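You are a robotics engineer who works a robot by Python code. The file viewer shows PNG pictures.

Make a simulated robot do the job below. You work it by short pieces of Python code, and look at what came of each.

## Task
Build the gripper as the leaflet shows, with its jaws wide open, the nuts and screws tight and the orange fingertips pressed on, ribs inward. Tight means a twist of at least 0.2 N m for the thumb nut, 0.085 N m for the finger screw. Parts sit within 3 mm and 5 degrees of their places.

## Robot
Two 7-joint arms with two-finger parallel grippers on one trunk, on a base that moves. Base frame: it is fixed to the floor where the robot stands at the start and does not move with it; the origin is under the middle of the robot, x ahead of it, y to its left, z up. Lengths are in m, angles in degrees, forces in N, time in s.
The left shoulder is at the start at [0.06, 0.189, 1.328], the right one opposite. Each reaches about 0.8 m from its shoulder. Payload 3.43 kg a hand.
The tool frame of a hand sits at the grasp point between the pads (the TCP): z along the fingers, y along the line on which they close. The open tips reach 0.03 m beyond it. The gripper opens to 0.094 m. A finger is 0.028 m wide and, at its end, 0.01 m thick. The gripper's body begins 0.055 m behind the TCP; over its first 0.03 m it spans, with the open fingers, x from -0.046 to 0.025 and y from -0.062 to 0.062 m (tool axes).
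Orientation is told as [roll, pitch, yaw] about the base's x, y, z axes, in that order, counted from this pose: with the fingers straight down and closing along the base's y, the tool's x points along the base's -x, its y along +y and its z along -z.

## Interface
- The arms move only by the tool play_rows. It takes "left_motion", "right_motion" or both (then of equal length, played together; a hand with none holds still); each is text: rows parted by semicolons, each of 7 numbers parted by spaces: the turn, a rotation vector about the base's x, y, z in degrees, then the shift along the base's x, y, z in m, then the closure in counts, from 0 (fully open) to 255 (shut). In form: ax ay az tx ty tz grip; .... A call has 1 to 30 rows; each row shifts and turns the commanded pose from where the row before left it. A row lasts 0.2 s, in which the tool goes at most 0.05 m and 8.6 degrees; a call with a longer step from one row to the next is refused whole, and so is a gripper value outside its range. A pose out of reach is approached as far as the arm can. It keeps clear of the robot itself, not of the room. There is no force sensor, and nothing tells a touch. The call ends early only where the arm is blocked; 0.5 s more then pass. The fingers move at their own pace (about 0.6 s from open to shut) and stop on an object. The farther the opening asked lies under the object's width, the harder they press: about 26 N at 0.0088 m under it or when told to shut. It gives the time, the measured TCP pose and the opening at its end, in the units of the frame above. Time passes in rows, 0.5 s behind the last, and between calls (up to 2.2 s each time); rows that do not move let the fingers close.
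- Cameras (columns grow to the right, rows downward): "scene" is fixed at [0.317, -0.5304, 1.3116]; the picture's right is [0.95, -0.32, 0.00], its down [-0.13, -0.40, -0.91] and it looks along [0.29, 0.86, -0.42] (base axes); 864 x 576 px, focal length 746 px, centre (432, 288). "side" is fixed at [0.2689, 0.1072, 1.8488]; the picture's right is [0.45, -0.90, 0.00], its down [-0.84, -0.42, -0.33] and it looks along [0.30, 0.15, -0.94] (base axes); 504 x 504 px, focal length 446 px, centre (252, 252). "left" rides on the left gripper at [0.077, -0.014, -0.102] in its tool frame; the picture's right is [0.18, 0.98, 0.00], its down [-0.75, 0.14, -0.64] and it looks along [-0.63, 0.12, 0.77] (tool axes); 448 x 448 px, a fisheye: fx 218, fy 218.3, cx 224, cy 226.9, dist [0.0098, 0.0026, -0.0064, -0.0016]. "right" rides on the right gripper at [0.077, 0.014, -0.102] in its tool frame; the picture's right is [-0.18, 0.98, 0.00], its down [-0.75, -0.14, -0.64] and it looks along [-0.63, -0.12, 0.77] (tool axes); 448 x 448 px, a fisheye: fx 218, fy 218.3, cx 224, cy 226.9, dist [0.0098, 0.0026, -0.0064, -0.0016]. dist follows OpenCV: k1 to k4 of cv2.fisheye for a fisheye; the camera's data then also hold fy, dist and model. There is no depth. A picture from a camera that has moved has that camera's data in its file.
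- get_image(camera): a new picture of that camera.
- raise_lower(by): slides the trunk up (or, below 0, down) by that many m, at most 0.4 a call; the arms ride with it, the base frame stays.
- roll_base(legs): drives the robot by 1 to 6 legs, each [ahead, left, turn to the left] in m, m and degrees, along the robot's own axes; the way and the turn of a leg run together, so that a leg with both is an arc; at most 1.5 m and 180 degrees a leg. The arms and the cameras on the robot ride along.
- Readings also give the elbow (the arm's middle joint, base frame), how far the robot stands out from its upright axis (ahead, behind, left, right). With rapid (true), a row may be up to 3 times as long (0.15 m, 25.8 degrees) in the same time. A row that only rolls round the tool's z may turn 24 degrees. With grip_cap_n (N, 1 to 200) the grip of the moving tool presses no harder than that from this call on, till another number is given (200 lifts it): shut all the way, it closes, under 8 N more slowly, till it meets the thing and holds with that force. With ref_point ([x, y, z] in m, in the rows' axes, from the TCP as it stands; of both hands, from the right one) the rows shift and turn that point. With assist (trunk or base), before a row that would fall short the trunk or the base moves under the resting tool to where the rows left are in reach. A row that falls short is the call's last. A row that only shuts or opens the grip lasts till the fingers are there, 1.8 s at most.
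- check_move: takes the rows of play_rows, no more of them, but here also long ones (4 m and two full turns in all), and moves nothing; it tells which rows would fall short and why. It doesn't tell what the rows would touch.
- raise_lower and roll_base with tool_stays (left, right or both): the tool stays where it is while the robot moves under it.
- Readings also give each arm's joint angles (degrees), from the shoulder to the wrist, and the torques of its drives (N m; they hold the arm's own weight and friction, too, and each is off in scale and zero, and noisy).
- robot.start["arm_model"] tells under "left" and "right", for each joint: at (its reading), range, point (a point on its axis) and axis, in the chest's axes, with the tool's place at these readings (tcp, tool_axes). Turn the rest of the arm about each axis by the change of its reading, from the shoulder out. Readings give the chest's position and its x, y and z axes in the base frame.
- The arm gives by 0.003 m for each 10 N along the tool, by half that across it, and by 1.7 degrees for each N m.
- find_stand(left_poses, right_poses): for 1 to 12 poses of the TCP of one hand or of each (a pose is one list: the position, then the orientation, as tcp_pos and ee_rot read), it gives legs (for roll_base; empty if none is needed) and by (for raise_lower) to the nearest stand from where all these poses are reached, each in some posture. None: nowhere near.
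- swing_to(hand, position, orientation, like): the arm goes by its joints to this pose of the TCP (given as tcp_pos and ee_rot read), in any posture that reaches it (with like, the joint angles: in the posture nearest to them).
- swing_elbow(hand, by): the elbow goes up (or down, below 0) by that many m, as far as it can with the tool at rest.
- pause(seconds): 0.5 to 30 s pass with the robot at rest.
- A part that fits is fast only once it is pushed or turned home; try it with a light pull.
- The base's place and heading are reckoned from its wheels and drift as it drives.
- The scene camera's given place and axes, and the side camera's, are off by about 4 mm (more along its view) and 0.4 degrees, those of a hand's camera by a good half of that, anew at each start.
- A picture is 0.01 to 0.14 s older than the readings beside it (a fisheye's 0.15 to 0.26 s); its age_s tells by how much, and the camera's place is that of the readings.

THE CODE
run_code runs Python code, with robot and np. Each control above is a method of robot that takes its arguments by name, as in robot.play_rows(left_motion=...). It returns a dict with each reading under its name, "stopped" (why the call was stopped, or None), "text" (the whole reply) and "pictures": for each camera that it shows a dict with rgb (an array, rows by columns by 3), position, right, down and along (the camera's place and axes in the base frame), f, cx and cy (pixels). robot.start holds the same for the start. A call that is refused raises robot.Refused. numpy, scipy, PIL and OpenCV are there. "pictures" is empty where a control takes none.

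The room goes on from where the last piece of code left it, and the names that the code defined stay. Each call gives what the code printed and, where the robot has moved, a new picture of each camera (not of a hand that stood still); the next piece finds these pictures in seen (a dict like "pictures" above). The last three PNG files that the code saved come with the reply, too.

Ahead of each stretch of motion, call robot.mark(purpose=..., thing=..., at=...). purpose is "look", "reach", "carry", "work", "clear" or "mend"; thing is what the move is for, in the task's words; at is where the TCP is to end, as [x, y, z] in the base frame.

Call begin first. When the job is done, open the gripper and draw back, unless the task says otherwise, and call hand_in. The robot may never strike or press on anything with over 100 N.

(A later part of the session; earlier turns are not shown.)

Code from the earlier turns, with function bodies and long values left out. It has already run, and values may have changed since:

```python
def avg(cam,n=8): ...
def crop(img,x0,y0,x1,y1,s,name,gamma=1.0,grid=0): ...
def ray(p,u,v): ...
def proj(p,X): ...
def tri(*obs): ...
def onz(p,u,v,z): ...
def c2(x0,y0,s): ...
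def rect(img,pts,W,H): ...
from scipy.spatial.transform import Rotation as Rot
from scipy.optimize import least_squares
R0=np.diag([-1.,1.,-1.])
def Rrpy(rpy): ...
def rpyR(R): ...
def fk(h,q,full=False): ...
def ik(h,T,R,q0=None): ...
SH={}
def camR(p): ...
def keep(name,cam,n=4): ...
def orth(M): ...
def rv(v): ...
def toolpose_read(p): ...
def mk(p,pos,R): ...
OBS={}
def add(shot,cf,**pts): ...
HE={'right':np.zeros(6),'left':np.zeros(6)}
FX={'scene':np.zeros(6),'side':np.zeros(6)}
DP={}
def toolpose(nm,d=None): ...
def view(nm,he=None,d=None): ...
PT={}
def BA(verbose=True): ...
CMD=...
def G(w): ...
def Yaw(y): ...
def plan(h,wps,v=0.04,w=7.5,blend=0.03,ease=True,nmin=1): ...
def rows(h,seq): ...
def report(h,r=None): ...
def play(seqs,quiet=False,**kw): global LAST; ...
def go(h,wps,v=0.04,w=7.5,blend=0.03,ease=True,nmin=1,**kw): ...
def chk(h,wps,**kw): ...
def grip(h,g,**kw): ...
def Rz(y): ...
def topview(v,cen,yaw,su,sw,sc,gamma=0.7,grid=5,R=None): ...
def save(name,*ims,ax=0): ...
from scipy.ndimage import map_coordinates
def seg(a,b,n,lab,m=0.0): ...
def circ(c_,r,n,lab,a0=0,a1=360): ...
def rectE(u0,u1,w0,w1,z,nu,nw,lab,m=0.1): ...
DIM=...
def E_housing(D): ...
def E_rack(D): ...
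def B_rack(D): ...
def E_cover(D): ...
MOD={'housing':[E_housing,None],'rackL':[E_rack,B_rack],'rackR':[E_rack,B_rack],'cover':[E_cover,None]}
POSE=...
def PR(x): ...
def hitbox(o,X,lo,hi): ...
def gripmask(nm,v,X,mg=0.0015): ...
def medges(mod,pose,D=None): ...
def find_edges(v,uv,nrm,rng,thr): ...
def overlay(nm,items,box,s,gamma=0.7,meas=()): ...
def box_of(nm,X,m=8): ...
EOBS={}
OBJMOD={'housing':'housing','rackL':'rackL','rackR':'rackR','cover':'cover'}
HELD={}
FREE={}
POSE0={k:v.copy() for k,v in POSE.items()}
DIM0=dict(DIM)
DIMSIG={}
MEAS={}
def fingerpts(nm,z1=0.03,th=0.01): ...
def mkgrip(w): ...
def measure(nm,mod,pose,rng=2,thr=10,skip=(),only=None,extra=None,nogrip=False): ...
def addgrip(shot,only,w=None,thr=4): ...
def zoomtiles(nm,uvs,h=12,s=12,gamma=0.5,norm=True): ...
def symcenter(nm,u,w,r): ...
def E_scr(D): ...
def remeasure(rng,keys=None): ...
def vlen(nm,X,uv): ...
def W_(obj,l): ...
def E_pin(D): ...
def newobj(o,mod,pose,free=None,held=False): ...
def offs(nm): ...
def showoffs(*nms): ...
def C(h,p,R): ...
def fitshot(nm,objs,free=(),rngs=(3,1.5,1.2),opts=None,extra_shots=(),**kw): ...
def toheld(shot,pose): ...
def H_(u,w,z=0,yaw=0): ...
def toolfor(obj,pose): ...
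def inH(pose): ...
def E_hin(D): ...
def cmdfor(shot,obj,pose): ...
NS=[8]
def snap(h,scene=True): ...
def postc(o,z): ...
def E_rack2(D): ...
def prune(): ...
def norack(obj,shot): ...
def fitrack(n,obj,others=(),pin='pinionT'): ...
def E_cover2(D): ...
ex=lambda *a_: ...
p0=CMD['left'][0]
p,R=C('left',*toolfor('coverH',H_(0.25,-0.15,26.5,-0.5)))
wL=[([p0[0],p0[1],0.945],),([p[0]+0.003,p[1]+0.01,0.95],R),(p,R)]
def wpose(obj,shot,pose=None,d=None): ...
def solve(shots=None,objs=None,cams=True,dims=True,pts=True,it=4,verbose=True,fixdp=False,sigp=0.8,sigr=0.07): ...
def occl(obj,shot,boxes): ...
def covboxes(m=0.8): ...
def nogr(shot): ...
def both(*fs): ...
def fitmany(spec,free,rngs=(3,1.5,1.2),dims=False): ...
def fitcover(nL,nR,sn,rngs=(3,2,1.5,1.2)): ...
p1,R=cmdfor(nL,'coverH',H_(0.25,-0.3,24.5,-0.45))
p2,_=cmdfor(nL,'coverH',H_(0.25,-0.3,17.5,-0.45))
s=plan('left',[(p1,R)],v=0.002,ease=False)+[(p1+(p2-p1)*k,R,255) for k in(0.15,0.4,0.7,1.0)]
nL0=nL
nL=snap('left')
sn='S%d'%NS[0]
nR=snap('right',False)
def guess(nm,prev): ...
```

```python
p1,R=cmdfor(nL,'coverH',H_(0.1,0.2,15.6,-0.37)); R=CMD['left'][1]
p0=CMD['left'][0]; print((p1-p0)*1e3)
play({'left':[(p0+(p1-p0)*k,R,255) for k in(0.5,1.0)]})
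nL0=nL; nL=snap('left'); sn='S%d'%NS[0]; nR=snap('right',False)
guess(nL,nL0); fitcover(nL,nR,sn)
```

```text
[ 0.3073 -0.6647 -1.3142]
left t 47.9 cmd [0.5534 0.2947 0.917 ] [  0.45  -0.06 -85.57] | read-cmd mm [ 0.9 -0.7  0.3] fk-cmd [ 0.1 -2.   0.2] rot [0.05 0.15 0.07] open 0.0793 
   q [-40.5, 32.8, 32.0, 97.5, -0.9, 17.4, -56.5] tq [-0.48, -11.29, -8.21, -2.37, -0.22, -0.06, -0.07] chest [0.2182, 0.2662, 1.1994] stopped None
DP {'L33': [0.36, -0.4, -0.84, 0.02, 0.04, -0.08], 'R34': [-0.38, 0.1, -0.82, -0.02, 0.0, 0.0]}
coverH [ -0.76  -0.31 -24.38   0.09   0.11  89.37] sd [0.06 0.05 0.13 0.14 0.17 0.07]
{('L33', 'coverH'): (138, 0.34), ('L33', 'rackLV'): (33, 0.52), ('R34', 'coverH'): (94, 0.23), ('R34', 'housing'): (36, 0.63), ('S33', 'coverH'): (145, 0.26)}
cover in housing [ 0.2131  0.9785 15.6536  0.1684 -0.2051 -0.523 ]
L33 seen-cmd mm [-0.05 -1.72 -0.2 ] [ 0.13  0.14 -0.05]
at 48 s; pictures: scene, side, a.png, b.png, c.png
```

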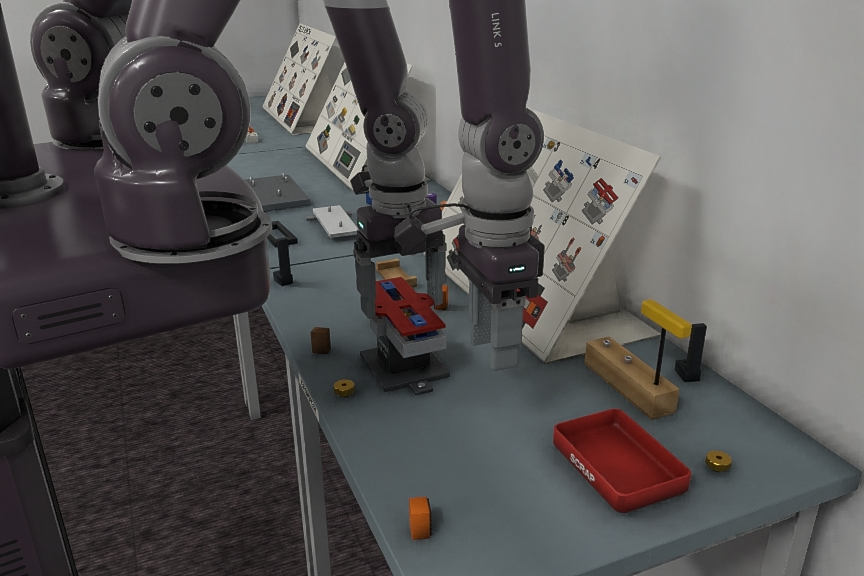

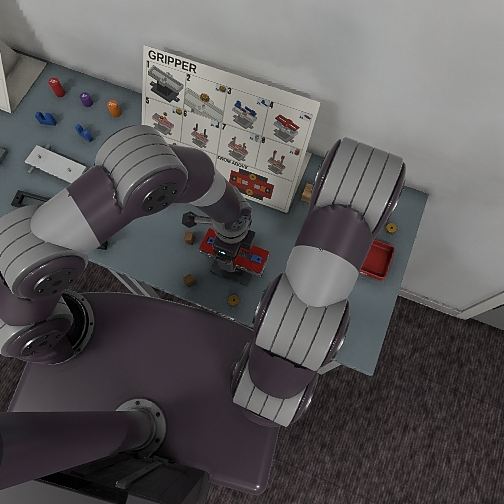

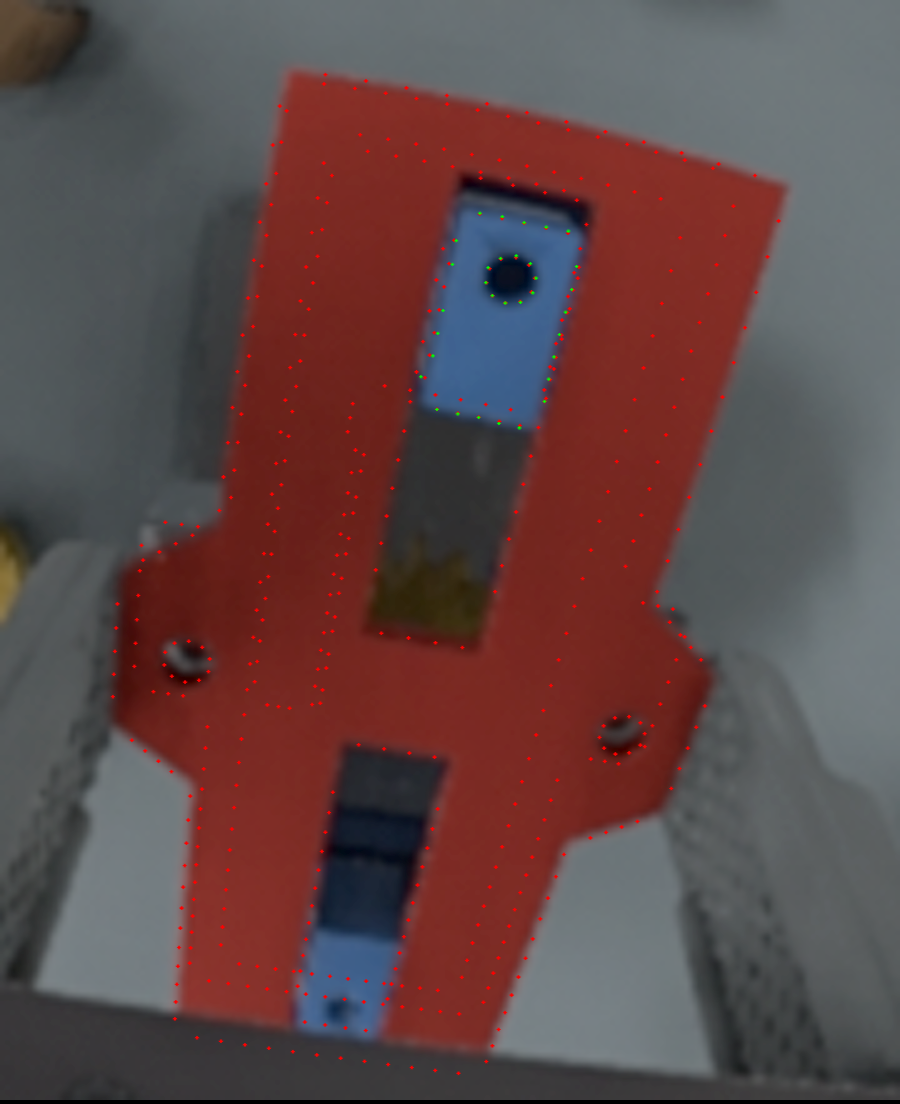

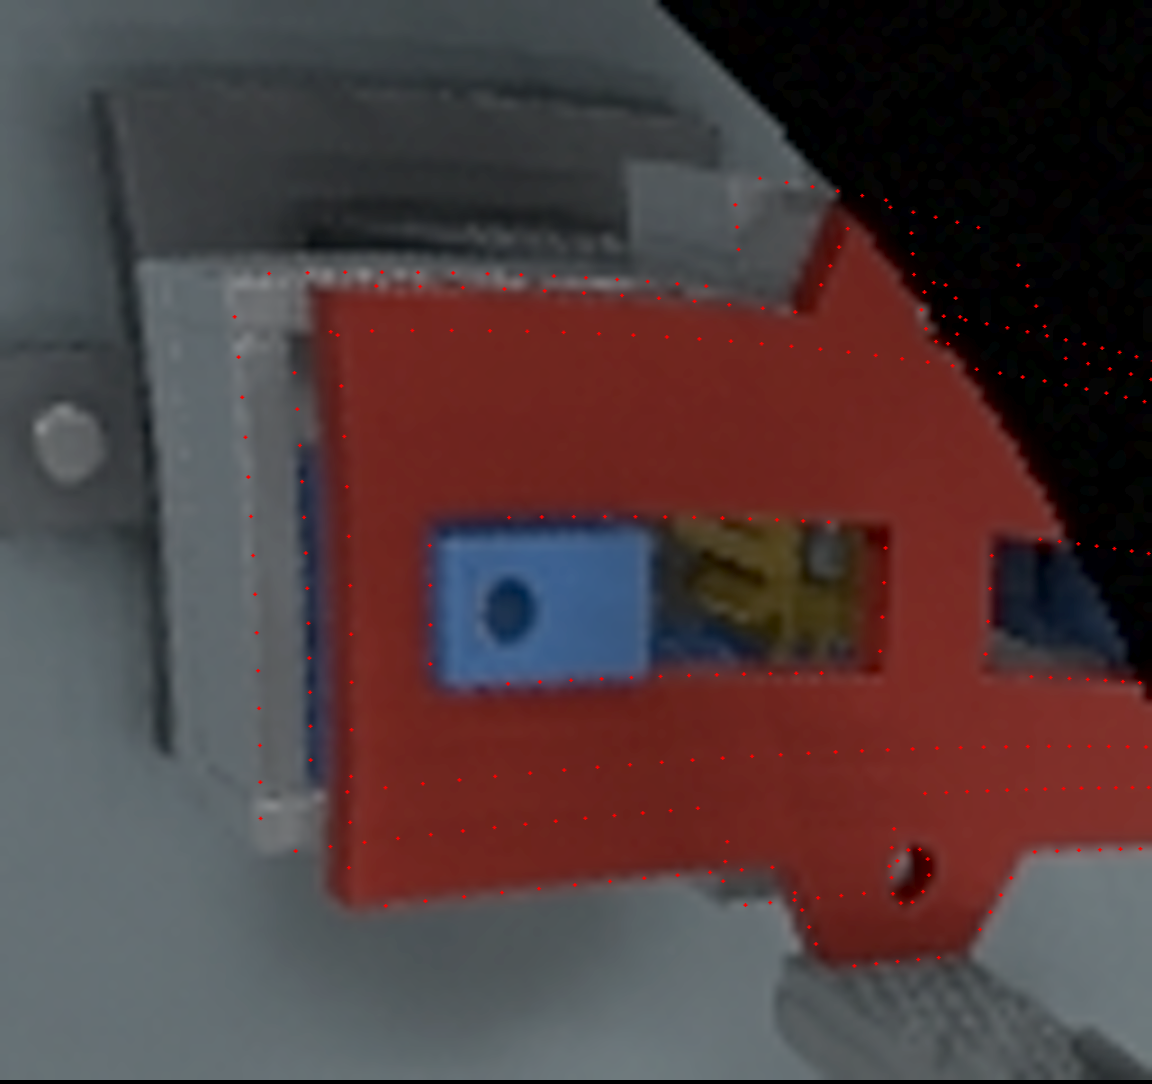

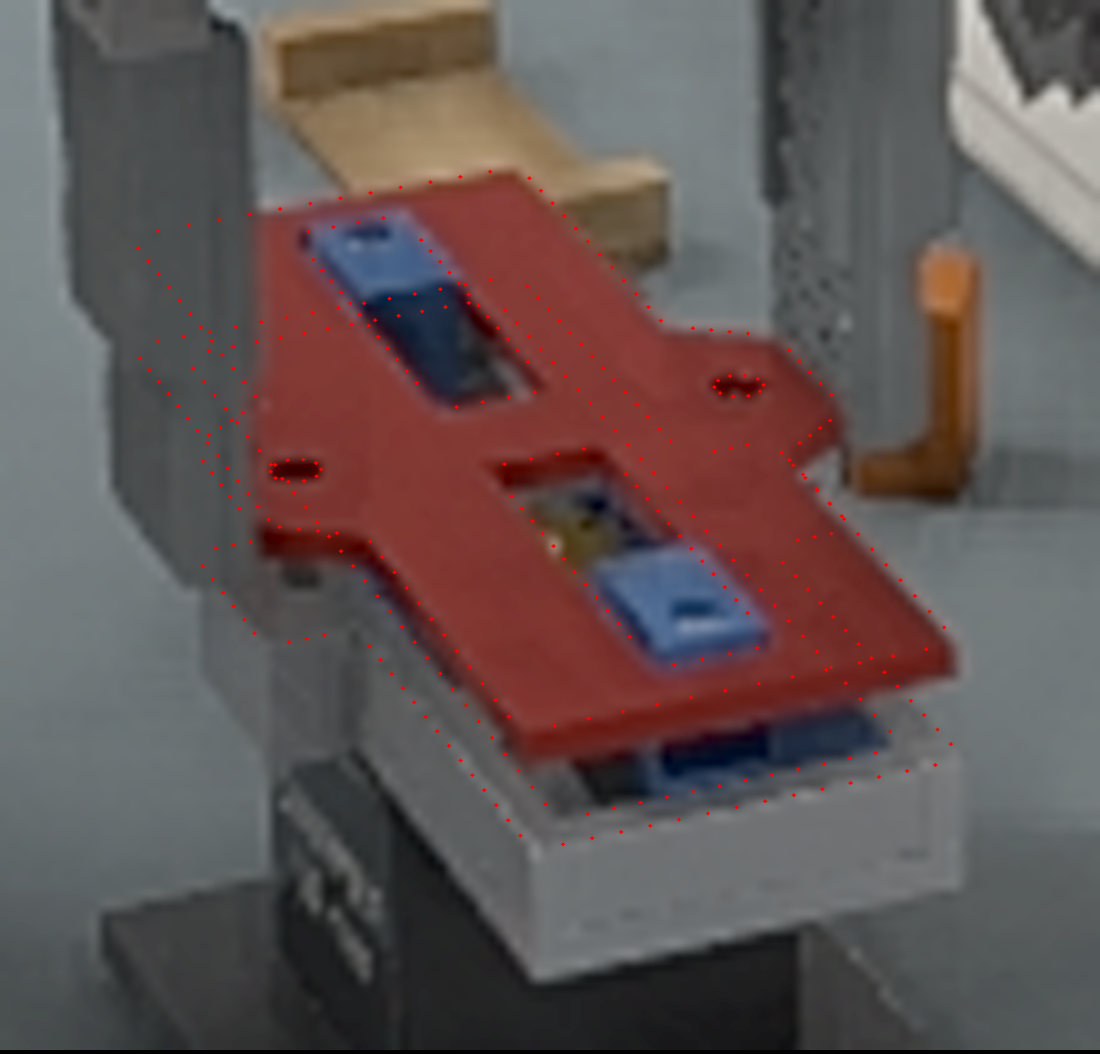

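```python
def fitcover(nL,nR,sn,rngs=(2,1.5,1.2),ref='R26'):
    SH[nR]['with']=nL; SH[nL]['sig']=2; oc=occl('coverH',nL,covboxes())
    EOBS.pop((nL,'rackLV'),None)
    DP[nR]=np.zeros(6); SH[nR]['tp']=toolpose(ref); SH[nR]['sig']=1
    fitmany({(nR,'housing'):dict(extra=both(oc,nogr(nL)),skip=('ou0',))},[],(1.5,1.2))
    SH[nR]['tp']=toolpose(nR); DP[nR]=np.zeros(6); SH[nR]['sig']=0.03
    fitmany({(nL,'coverH'):{},(nR,'coverH'):dict(extra=nogr(nL)),(sn,'coverH'):dict(extra=nogr(nL))},['coverH'],rngs)
    print('cover in housing',inH(wpose('coverH',nL))); showoffs(nL)
    save('b.png',overlay(nR,[('cover',wpose('coverH',nL)),('housing',POSE['housing'])],(320,50,448,170),9))
fitcover(nL,nR,sn,ref='R30')
```

```text
DP {'R34': [0.21, -0.02, -1.02, -0.02, -0.01, -0.02]}
{('R34', 'coverH'): (94, 0.25), ('R34', 'housing'): (27, 0.69)}
DP {'L33': [0.42, 0.01, -1.06, 0.01, 0.05, -0.04], 'R34': [0.0, 0.0, 0.0, 0.0, -0.0, -0.0]}
coverH [ -0.73  -0.29 -24.4    0.18   0.15  89.4 ] sd [0.06 0.05 0.13 0.14 0.17 0.06]
{('L33', 'coverH'): (138, 0.33), ('R34', 'coverH'): (95, 0.19), ('R34', 'housing'): (27, 0.69), ('S33', 'coverH'): (145, 0.24)}
cover in housing [ 0.3252  1.3423 15.42    0.2553 -0.1604 -0.4566]
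L33 seen-cmd mm [ 0.01 -1.31 -0.42] [ 0.12  0.14 -0.01]
at 48 s; pictures: b.png
```

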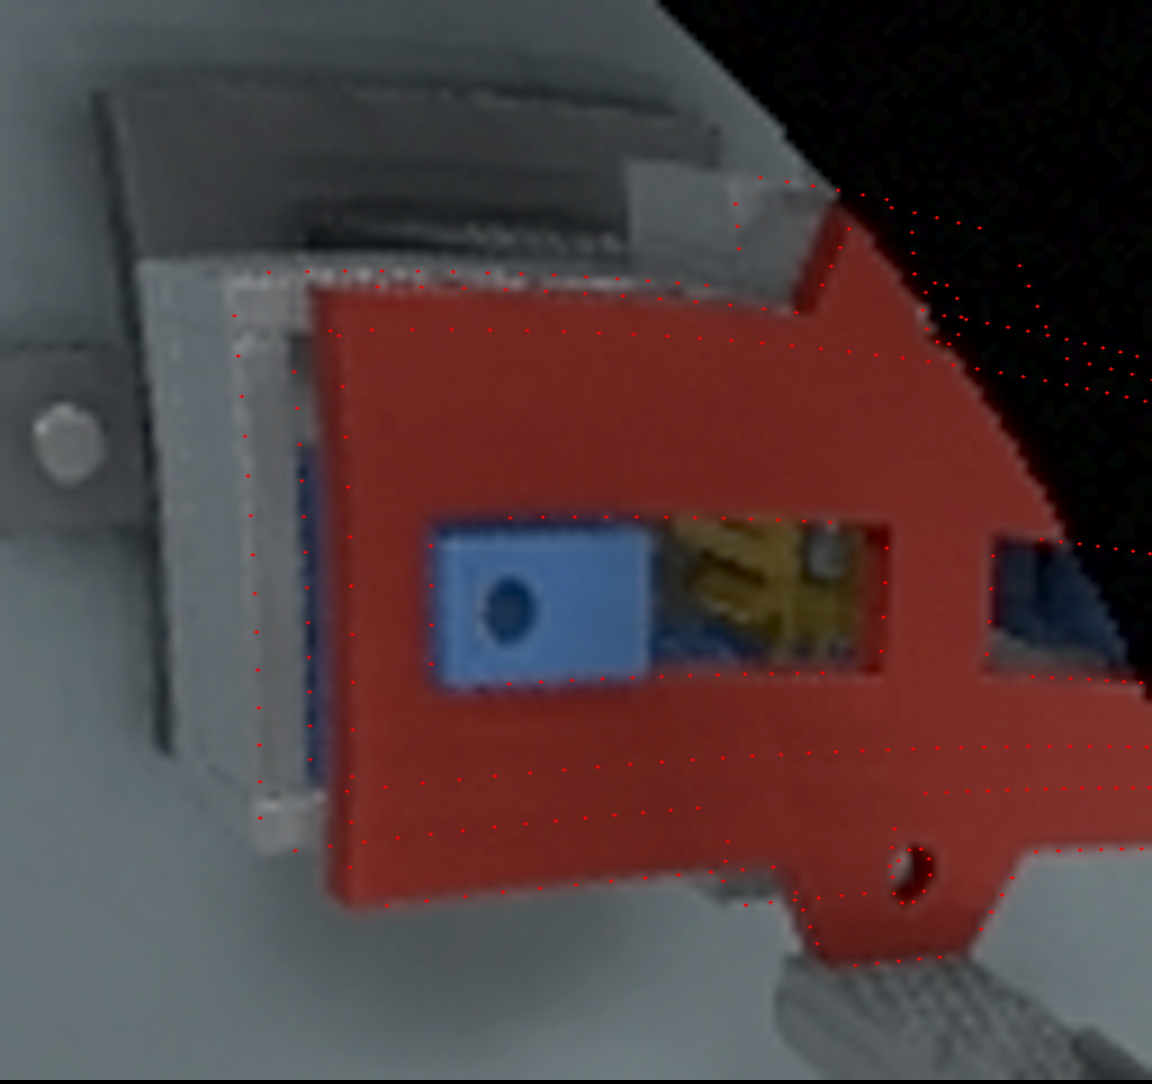

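```python
def shift(a_,b_,u,w,r=8):
    A=SH[a_]['f32'].mean(-1); B=SH[b_]['f32'].mean(-1); U,W=np.meshgrid(np.arange(-r,r+1.),np.arange(-r,r+1.)); ta=map_coordinates(A,[w+W,u+U],order=3); ta=(ta-ta.mean())/ta.std()
    sub=B[int(w)-r-6:int(w)+r+7,int(u)-r-6:int(u)+r+7]
    def f(x):
        tb=map_coordinates(sub,[w-int(w)+r+6+W+x[1],u-int(u)+r+6+U+x[0]],order=3,mode='nearest'); return ((tb-tb.mean())/tb.std()-ta).ravel()
    return least_squares(f,[0,0]).x.round(2)
for nm in('R30','R32','R34'): print(nm,[shift('R26',nm,*q) for q in((327,99),(340,21),(97,75),(375,220),(400,245))])
def fitcover(nL,nR,sn,rngs=(2,1.5,1.2),ref='R26'):
    SH[nR]['with']=nL; SH[nL]['sig']=2
    for k in((nL,'rackLV'),(nR,'housing'),(nL,'housing')): EOBS.pop(k,None)
    DP[nR]=np.zeros(6); SH[nR]['tp']=toolpose(ref); SH[nR]['sig']=0.03
    fitmany({(nL,'coverH'):{},(nR,'coverH'):dict(extra=nogr(nL)),(sn,'coverH'):dict(extra=nogr(nL))},['coverH'],rngs)
    print('cover in housing',inH(wpose('coverH',nL))); showoffs(nL)
    save('b.png',overlay(nR,[('cover',wpose('coverH',nL)),('housing',POSE['housing'])],(320,50,448,170),9))
fitcover(nL,nR,sn)
```

```text
R30 [array([ 0.03, -0.15]), array([ 0.02, -0.09]), array([ 0.28, -0.49]), array([-0.04, -0.22]), array([-0.04, -0.26])]
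R32 [array([ 0.03, -0.15]), array([ 0.03, -0.07]), array([ 0.31, -0.46]), array([-0.02, -0.22]), array([-0.03, -0.26])]
R34 [array([ 0.04, -0.17]), array([ 0.04, -0.06]), array([ 0.31, -0.43]), array([-0.02, -0.21]), array([-0.03, -0.25])]
DP {'L33': [0.23, 0.61, -1.23, 0.02, 0.05, -0.11], 'R34': [0.01, -0.0, -0.0, -0.0, -0.0, -0.0]}
coverH [ -0.73  -0.3  -24.38   0.14   0.18  89.37] sd [0.06 0.05 0.13 0.14 0.17 0.07]
{('L33', 'coverH'): (138, 0.34), ('R34', 'coverH'): (95, 0.29), ('S33', 'coverH'): (146, 0.34)}
cover in housing [ 0.1676  1.9592 15.2583  0.2178 -0.1278 -0.5587]
L33 seen-cmd mm [-0.18 -0.71 -0.59] [ 0.12  0.15 -0.08]
at 48 s; pictures: b.png
```

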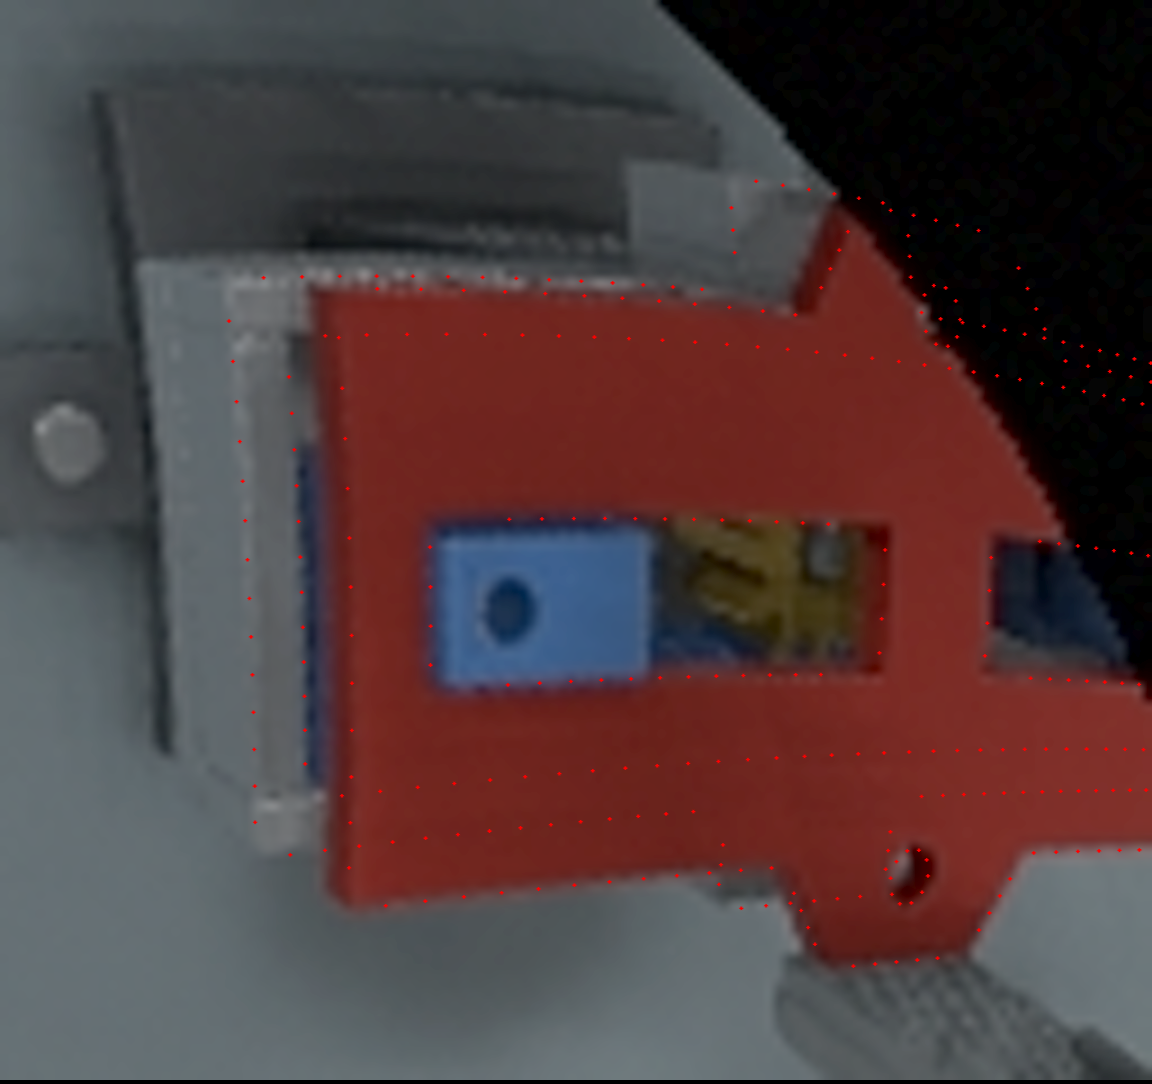

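```python
p0,R,_=CMD['left']; Rh=PR(POSE['housing']); d=Rh@np.array([-0.1,-1.2,0])*1e-3
play({'left':[(p0+d*0.6,R,255),(p0+d,R,255)]+[(p0+d-[0,0,z],R,255) for z in(0.0005,0.002,0.004)]})
nL0=nL; nL=snap('left'); sn='S%d'%NS[0]; nR=snap('right',False)
guess(nL,nL0); fitcover(nL,nR,sn)
crop(SH[nL]['rgb'],150,165,300,225,9,'a.png',0.7)
```

```text
left t 49.2 cmd [0.5534 0.2935 0.913 ] [  0.45  -0.06 -85.57] | read-cmd mm [ 0.6 -1.   0.4] fk-cmd [ 0.  -2.7  0.3] rot [0.05 0.15 0.07] open 0.0793 
   q [-40.8, 33.5, 32.1, 97.0, -1.0, 17.1, -56.1] tq [-0.78, -11.56, -8.36, -2.47, -0.21, -0.04, -0.09] chest [0.2183, 0.2663, 1.1994] stopped None
DP {'L35': [0.44, 0.39, -1.02, 0.02, 0.04, -0.02], 'R36': [0.01, -0.0, -0.0, -0.0, -0.0, -0.0]}
coverH [ -0.69  -0.24 -24.45   0.32   0.31  89.41] sd [0.07 0.05 0.13 0.14 0.18 0.06]
{('L35', 'coverH'): (137, 0.36), ('R36', 'coverH'): (96, 0.29), ('S35', 'coverH'): (140, 0.29)}
cover in housing [ 0.194   0.0811 11.6958  0.417   0.0286 -0.3956]
L35 seen-cmd mm [-0.05 -1.35 -0.09] [0.14 0.18 0.04]
at 49 s; pictures: scene, left, side, b.png, a.png
```

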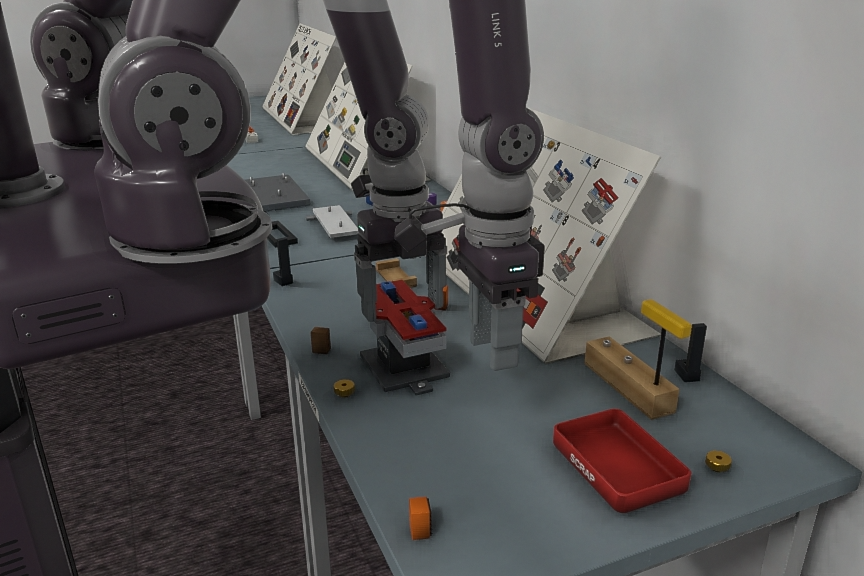

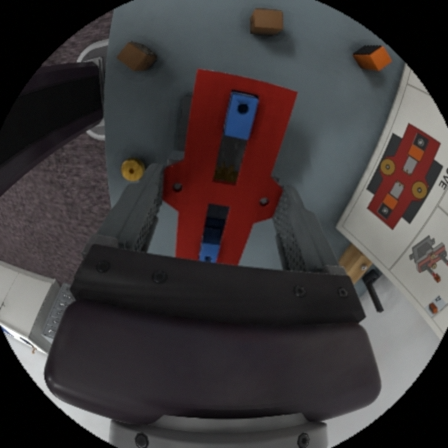

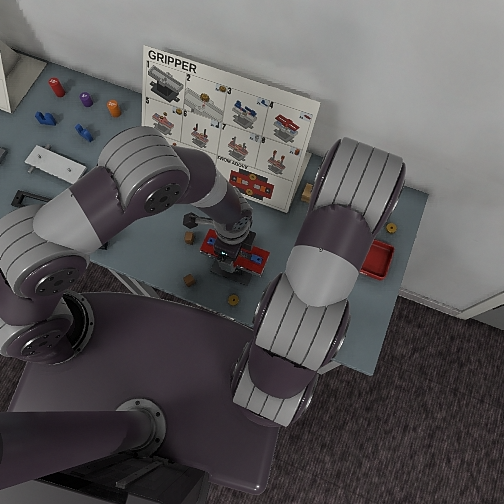

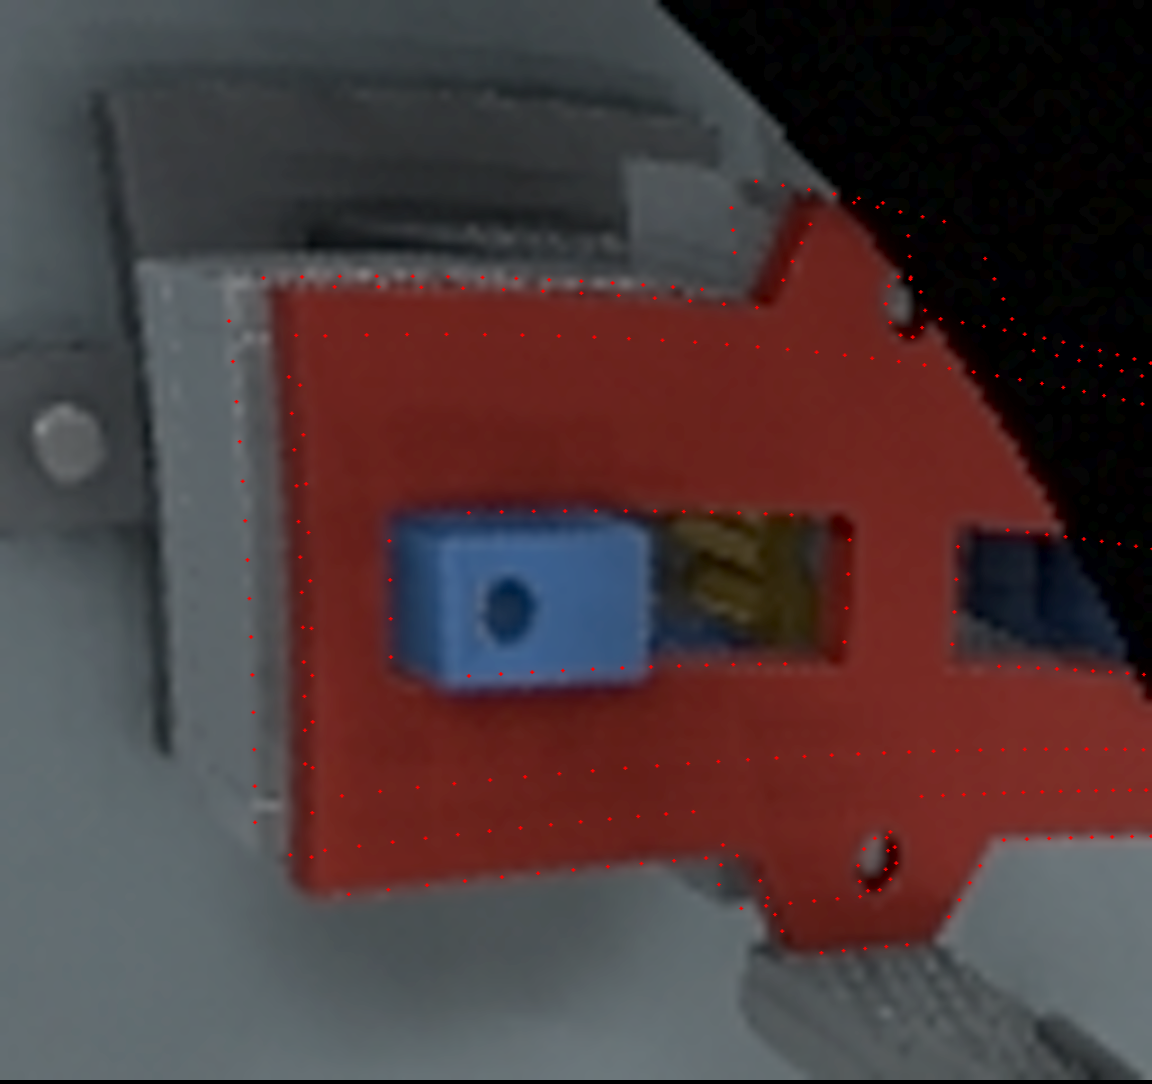

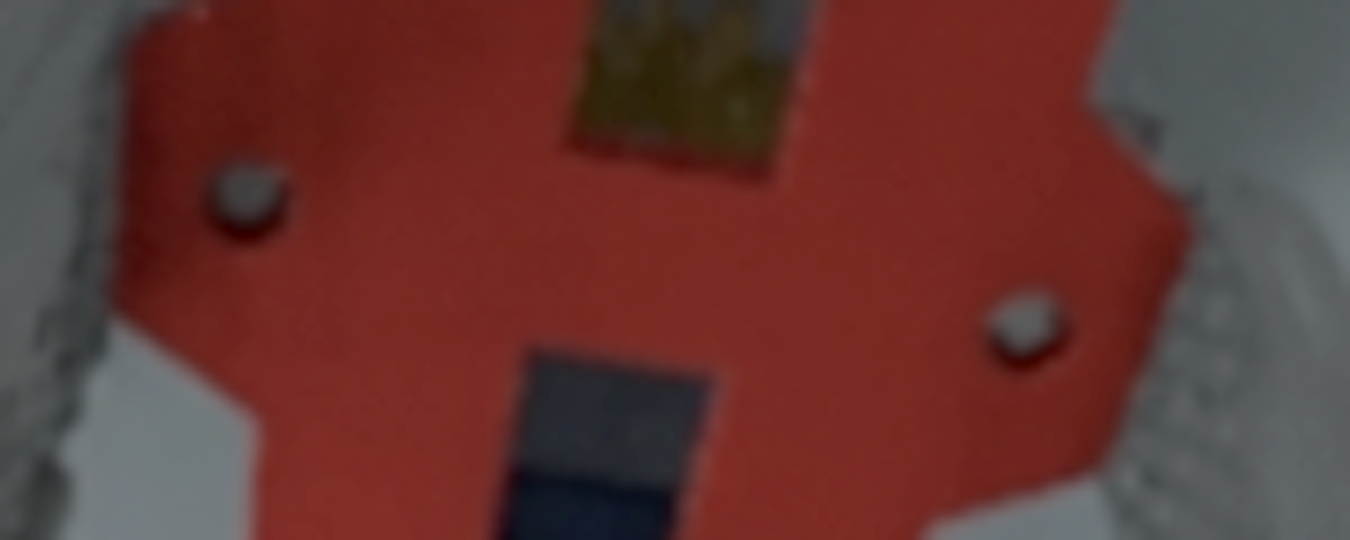

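```python
p0,R,_=CMD['left']
go('left',[(p0-[0,0,0.0054],R)],v=0.003)
robot.mark(purpose='clear',thing='cover',at=(p0+[0,0,0.05]).tolist())
grip('left',0)
nL=snap('left'); sn='S%d'%NS[0]; nR=snap('right',False)
newobj('coverS','cover',H_(0.1,0.1,4,-0.3),[2,2,2,0,0,2])
DP[nR]=np.zeros(6); SH[nR]['tp']=toolpose('R26'); SH[nR]['sig']=0.03
fitmany({(nR,'coverS'):dict(extra=nogr(nL)),(sn,'coverS'):dict(extra=nogr(nL))},['coverS']); print(inH(POSE['coverS']))
crop(SH[sn]['rgb'],350,270,460,365,10,'b.png',0.7)
X=PT['nut1']; print(X,PT['nut2'])
save('a.png',np.concatenate([zoomtiles(s,[proj(view(s),X)],h=18,s=10,norm=False,gamma=.7) for s in('R11','R22','R26')],1),np.concatenate([zoomtiles(s,[proj(view(s),X)],h=18,s=10,norm=False,gamma=.7) for s in('L29','S0','R2')],1))
```

```text
left t 50.1 cmd [0.5534 0.2935 0.9076] [  0.45  -0.06 -85.57] | read-cmd mm [-0.5 -1.8  0.4] fk-cmd [ 0.5 -2.1  1. ] rot [-0.06  0.24  0.17] open 0.0793 
   q [-40.6, 34.3, 32.3, 96.4, -0.5, 16.8, -56.7] tq [-0.51, -10.67, -7.83, -2.15, -0.18, -0.09, -0.12] chest [0.2181, 0.2664, 1.1995] stopped None
left t 50.8 cmd [0.5534 0.2935 0.9076] [  0.45  -0.06 -85.57] | read-cmd mm [-0.2 -0.7  0.2] fk-cmd [ 1.1 -1.9  0.3] rot [-0.04  0.04  0.17] open 0.0939 
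   q [-40.5, 34.3, 32.4, 96.5, -0.5, 16.3, -56.8] tq [-0.47, -11.45, -7.94, -2.0, -0.25, -0.06, -0.03] chest [0.2182, 0.2662, 1.1994] stopped None
DP {'R38': [0.01, -0.0, 0.0, 0.0, -0.0, -0.0]}
coverS [553.16 292.2  881.84   0.     0.     3.67] sd [0.09 0.18 0.15 0.09]
{('R38', 'coverS'): (109, 0.36), ('S37', 'coverS'): (151, 0.33)}
[ 0.1518 -0.5764  5.0834  0.      0.     -0.6014]
[0.4643 0.2529 0.8133] [ 0.807  -0.0185  0.8122]
at 51 s; pictures: scene, left, side, b.png, a.png
```

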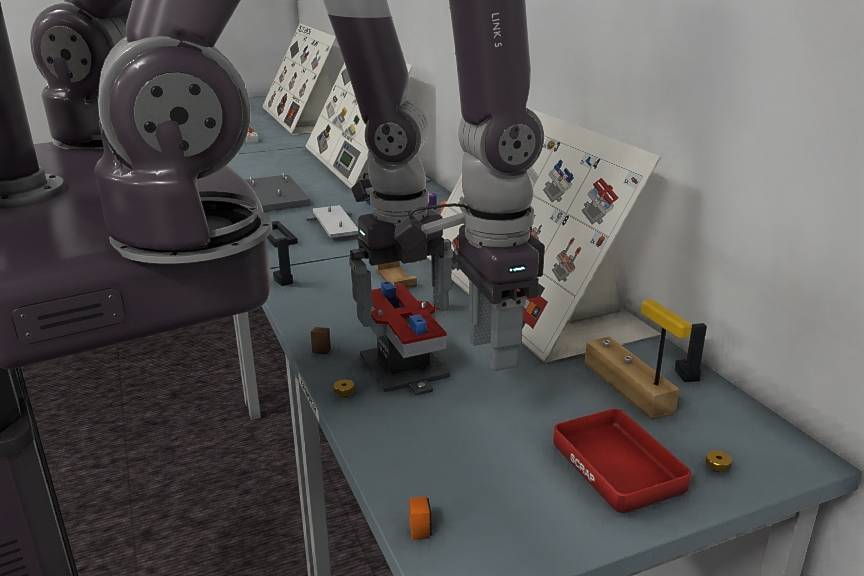

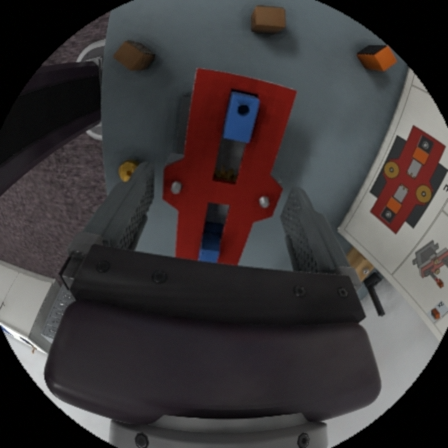

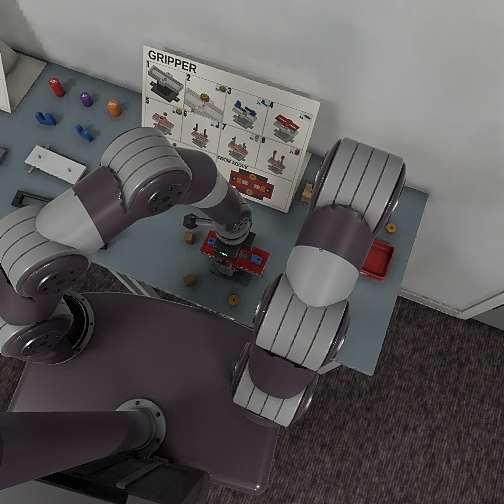

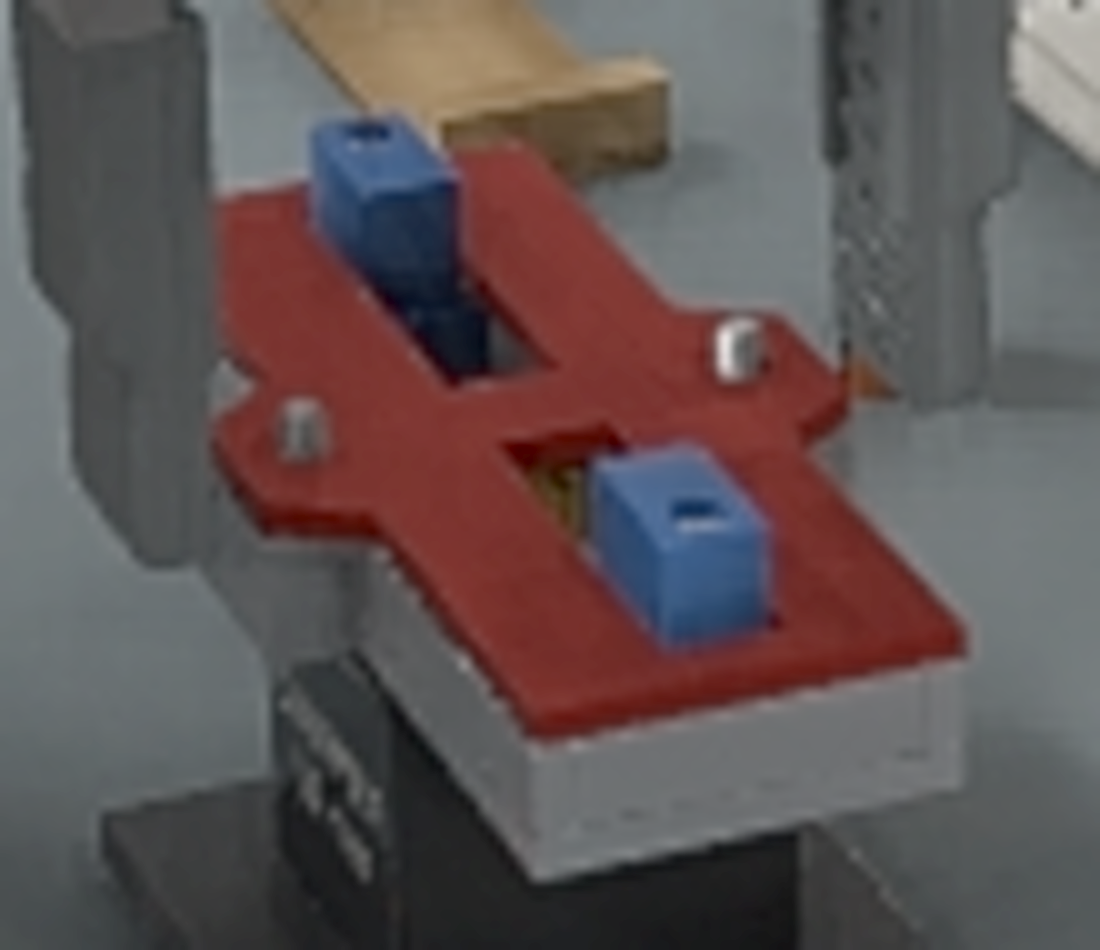

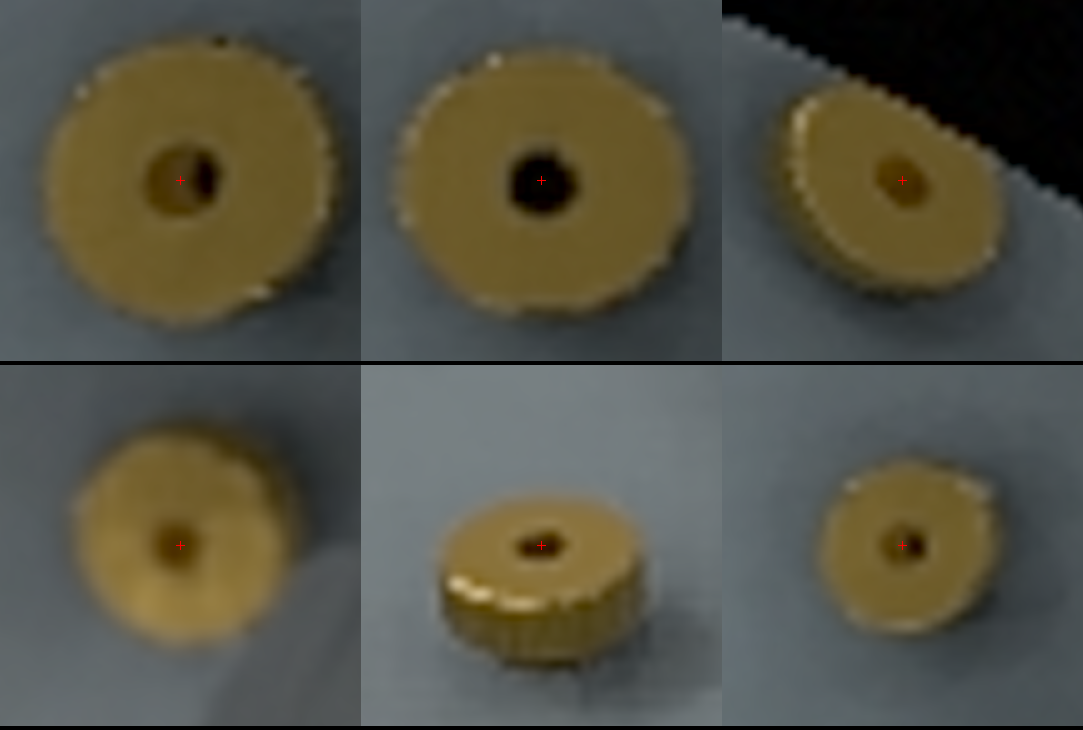

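```python
def E_nut(D):
    return [circ([0,0,0],D['n_hole'],12,'hole'),circ([0,0,-D['n_c']],D['n_r'],24,'top'),circ([0,0,-D['n_h']+D['n_c']],D['n_r'],24,'bot')]
for k,v_ in dict(n_hole=3.,n_r=12.8,n_h=12.,n_c=0.8).items(): DIM[k]=DIM0[k]=v_
DIMSIG['n_c']=0.05
MOD['nut']=[E_nut,None]
def nutvis(obj,shot):
    def f(v,X,uv,lab):
        c_=wpose(obj,shot)[:3]*1e-3; rad=(X-c_)[:,:2]; rad/=np.linalg.norm(rad,axis=1)[:,None]; d=(v['position']-X); d/=np.linalg.norm(d,axis=1)[:,None]
        k=(rad*d[:,:2]).sum(1)
        return (lab=='hole')|((lab=='top')&(k<-0.03))|((lab=='bot')&(k>0.06))
    return f
newobj('nut1','nut',np.r_[PT['nut1']*1e3,0,0,0],[3,3,2,0,0,0]); newobj('nut2','nut',np.r_[PT['nut2']*1e3,0,0,0],[3,3,2,0,0,0])
sp={(s,'nut1'):dict(extra=nutvis('nut1',s)) for s in('R1','R2','R8','R11','R20','R22','R26','L16','L17','L29','S0','D0')}
sp.update({(s,'nut2'):dict(extra=nutvis('nut2',s)) for s in('R1','R2','L16','L17','S0','D0')})
EOBS.update(sp)
for rg in(1.5,1.2): remeasure(rg,list(sp)); solve(shots=sorted({k[0] for k in sp}),objs=['nut1','nut2'],cams=False,dims=['n_hole','n_r','n_h'],pts=False,verbose=False,fixdp=True)
print(POSE['nut1'],POSE['nut2'],[DIM[k] for k in('n_hole','n_r','n_h')])
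for k in sp: EOBS.pop(k)
crop(SH['L13']['rgb'],345,170,448,290,9,'a.png',0.45,10)
crop(SH['L2']['rgb'],160,95,220,145,18,'b.png',0.45,10)
```

```text
[464.3486 252.9625 813.2405   0.       0.       0.    ] [807.343  -18.2569 812.2845   0.       0.       0.    ] [np.float64(3.031770470992148), np.float64(12.350296077697871), np.float64(9.94871712854062)]
at 51 s; pictures: a.png, b.png
```

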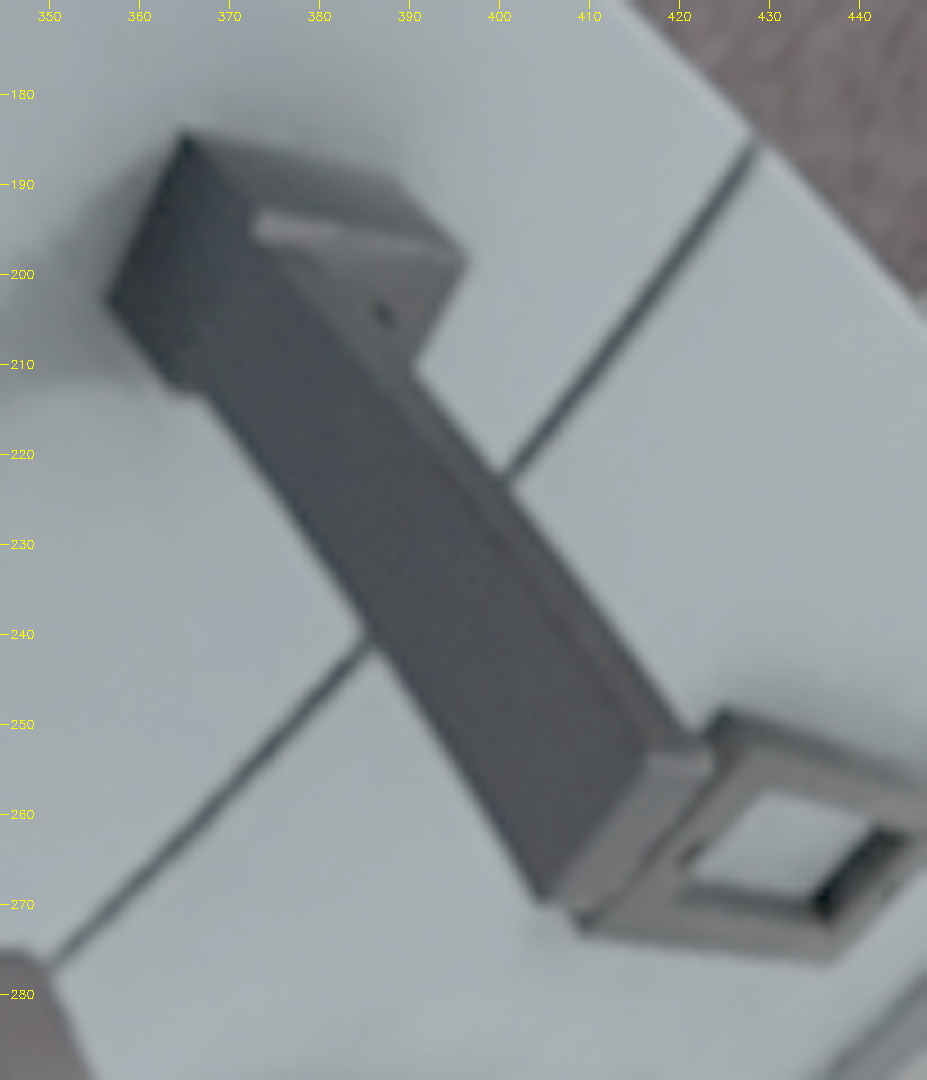

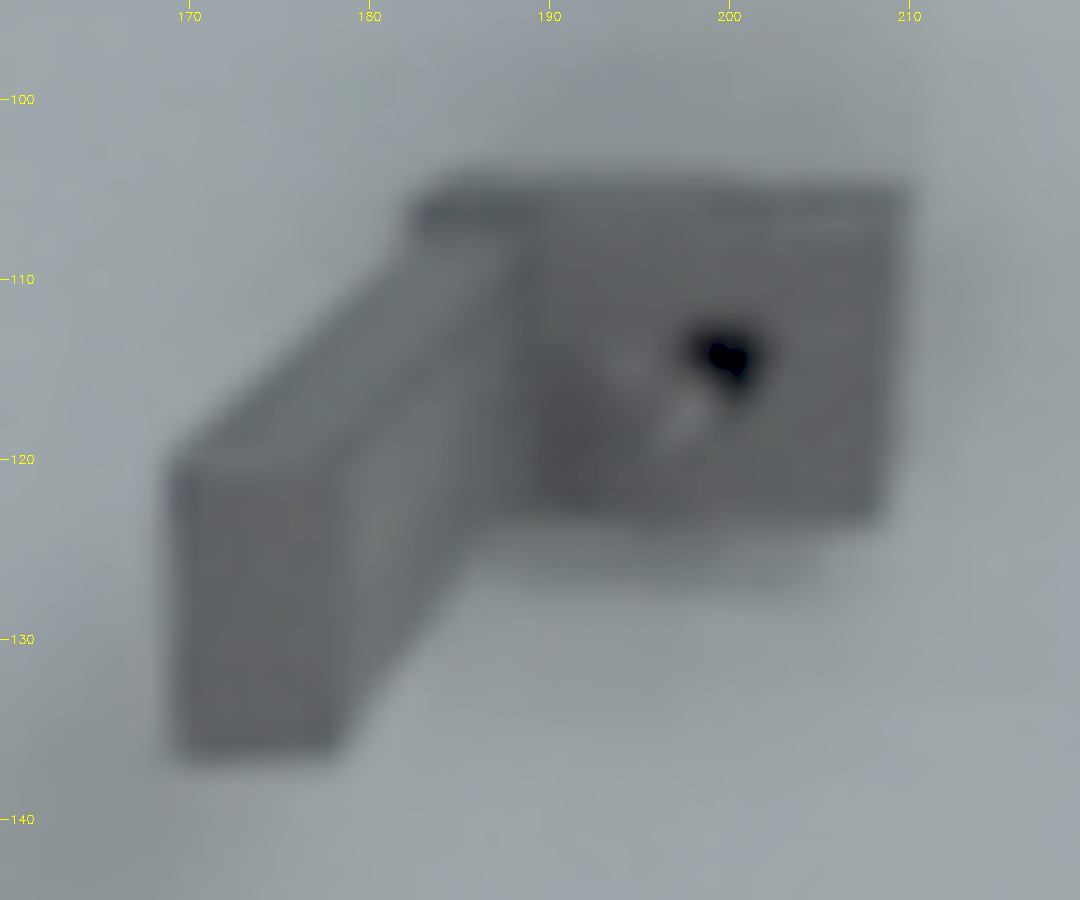

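```python
def boxE(lo,hi,lab,step=3.,nn=None):
    E=[]; B=np.array([lo,hi],float)
    for ax in range(3):
        o=[k for k in range(3) if k!=ax]
        for i in(0,1):
            for j in(0,1):
                a_=B[0].copy(); b_=B[0].copy(); b_[ax]=B[1][ax]
                for q in(a_,b_): q[o[0]]=B[i][o[0]]; q[o[1]]=B[j][o[1]]
                E.append(seg(a_,b_,nn[ax],'%s:%d%d:%d%d'%(lab,o[0],i,o[1],j),min(0.3,1.8/abs(B[1][ax]-B[0][ax]))))
    return E
BOXES={}
def silh(obj,shot,crease=False):
    def f(v,X,uv,lab):
        pose=wpose(obj,shot); R=PR(pose); o=R.T@(v['position']*1e3-pose[:3]); Xl=(X*1e3-pose[:3])@R; d=o-Xl; d/=np.linalg.norm(d,axis=1)[:,None]; ok=np.ones(len(X),bool)
        bx=BOXES[OBJMOD[obj]](DIM)
        for i,l in enumerate(lab):
            if ':' not in l: continue
            nm,f1,f2=l.split(':'); k=[d[i,int(f[0])]*(1 if f[1]=='1' else -1) for f in(f1,f2)]
            ok[i]=(max(k)>0.02 and min(k)<-0.02) or (crease and min(k)>0.15)
        for nm,(lo,hi) in bx.items():
            own=np.array([l.split(':')[0]==nm for l in lab]); hole=np.array([':' not in l for l in lab])
            far=Xl+(Xl-o)*0.8
            ok&=own|np.where(hole,~hitbox(o,Xl,np.array(lo)+.3,np.array(hi)-.3),~hitbox(o,far if not crease else Xl,np.array(lo)-.8,np.array(hi)+.8))
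        return ok
    return f
def FB(D): return {'foot':([-D['f_u'],D['f_w0'],-D['f_h']],[D['f_u'],D['f_w1'],0]),'blade':([-D['f_bu'],D['f_w0'],0],[D['f_bu'],D['f_bw'],D['f_top']])}
def E_fing(D):
    b_=FB(D); return boxE(*b_['foot'],'foot',nn=(6,8,4))+boxE(*b_['blade'],'blade',nn=(4,3,12))+[circ([0,0,0],D['f_hole'],10,'hole')]
for k,v_ in dict(f_u=11.,f_w0=-20.5,f_w1=10.5,f_h=15.,f_bu=8.,f_bw=-12.5,f_top=64.,f_hole=3.).items(): DIM[k]=DIM0[k]=v_; DIMSIG[k]=2.5
MOD['finger']=[E_fing,None]; BOXES['finger']=FB
v=view('L2'); cf=c2(160,95,18)
A_=onz(v,*cf(905,225),0.815); B_=onz(v,*cf(885,525),0.815); C_=onz(v,*cf(410,215),0.815); Hh=onz(v,*cf(715,385),0.815); print(A_,B_,C_,Hh)
yaw=np.degrees(np.arctan2(*(A_-C_)[[1,0]]))-90; print(yaw,np.linalg.norm(A_-B_),np.linalg.norm(A_-C_))
newobj('fingL','finger',np.r_[Hh*1e3,0,0,yaw],[4,4,2,0,0,5])
save('a.png',overlay('L2',[('finger',POSE['fingL'])],(160,95,220,145),12,.45),overlay('L13',[('finger',POSE['fingL'])],(345,170,448,290),7,.45))
```

```text
[0.4282 0.6283 0.815 ] [0.4466 0.6343 0.815 ] [0.4382 0.5998 0.815 ] [0.442  0.6212 0.815 ]
19.327336305801524 0.019407483617722803 0.030216426531669057
at 51 s; pictures: a.png
```

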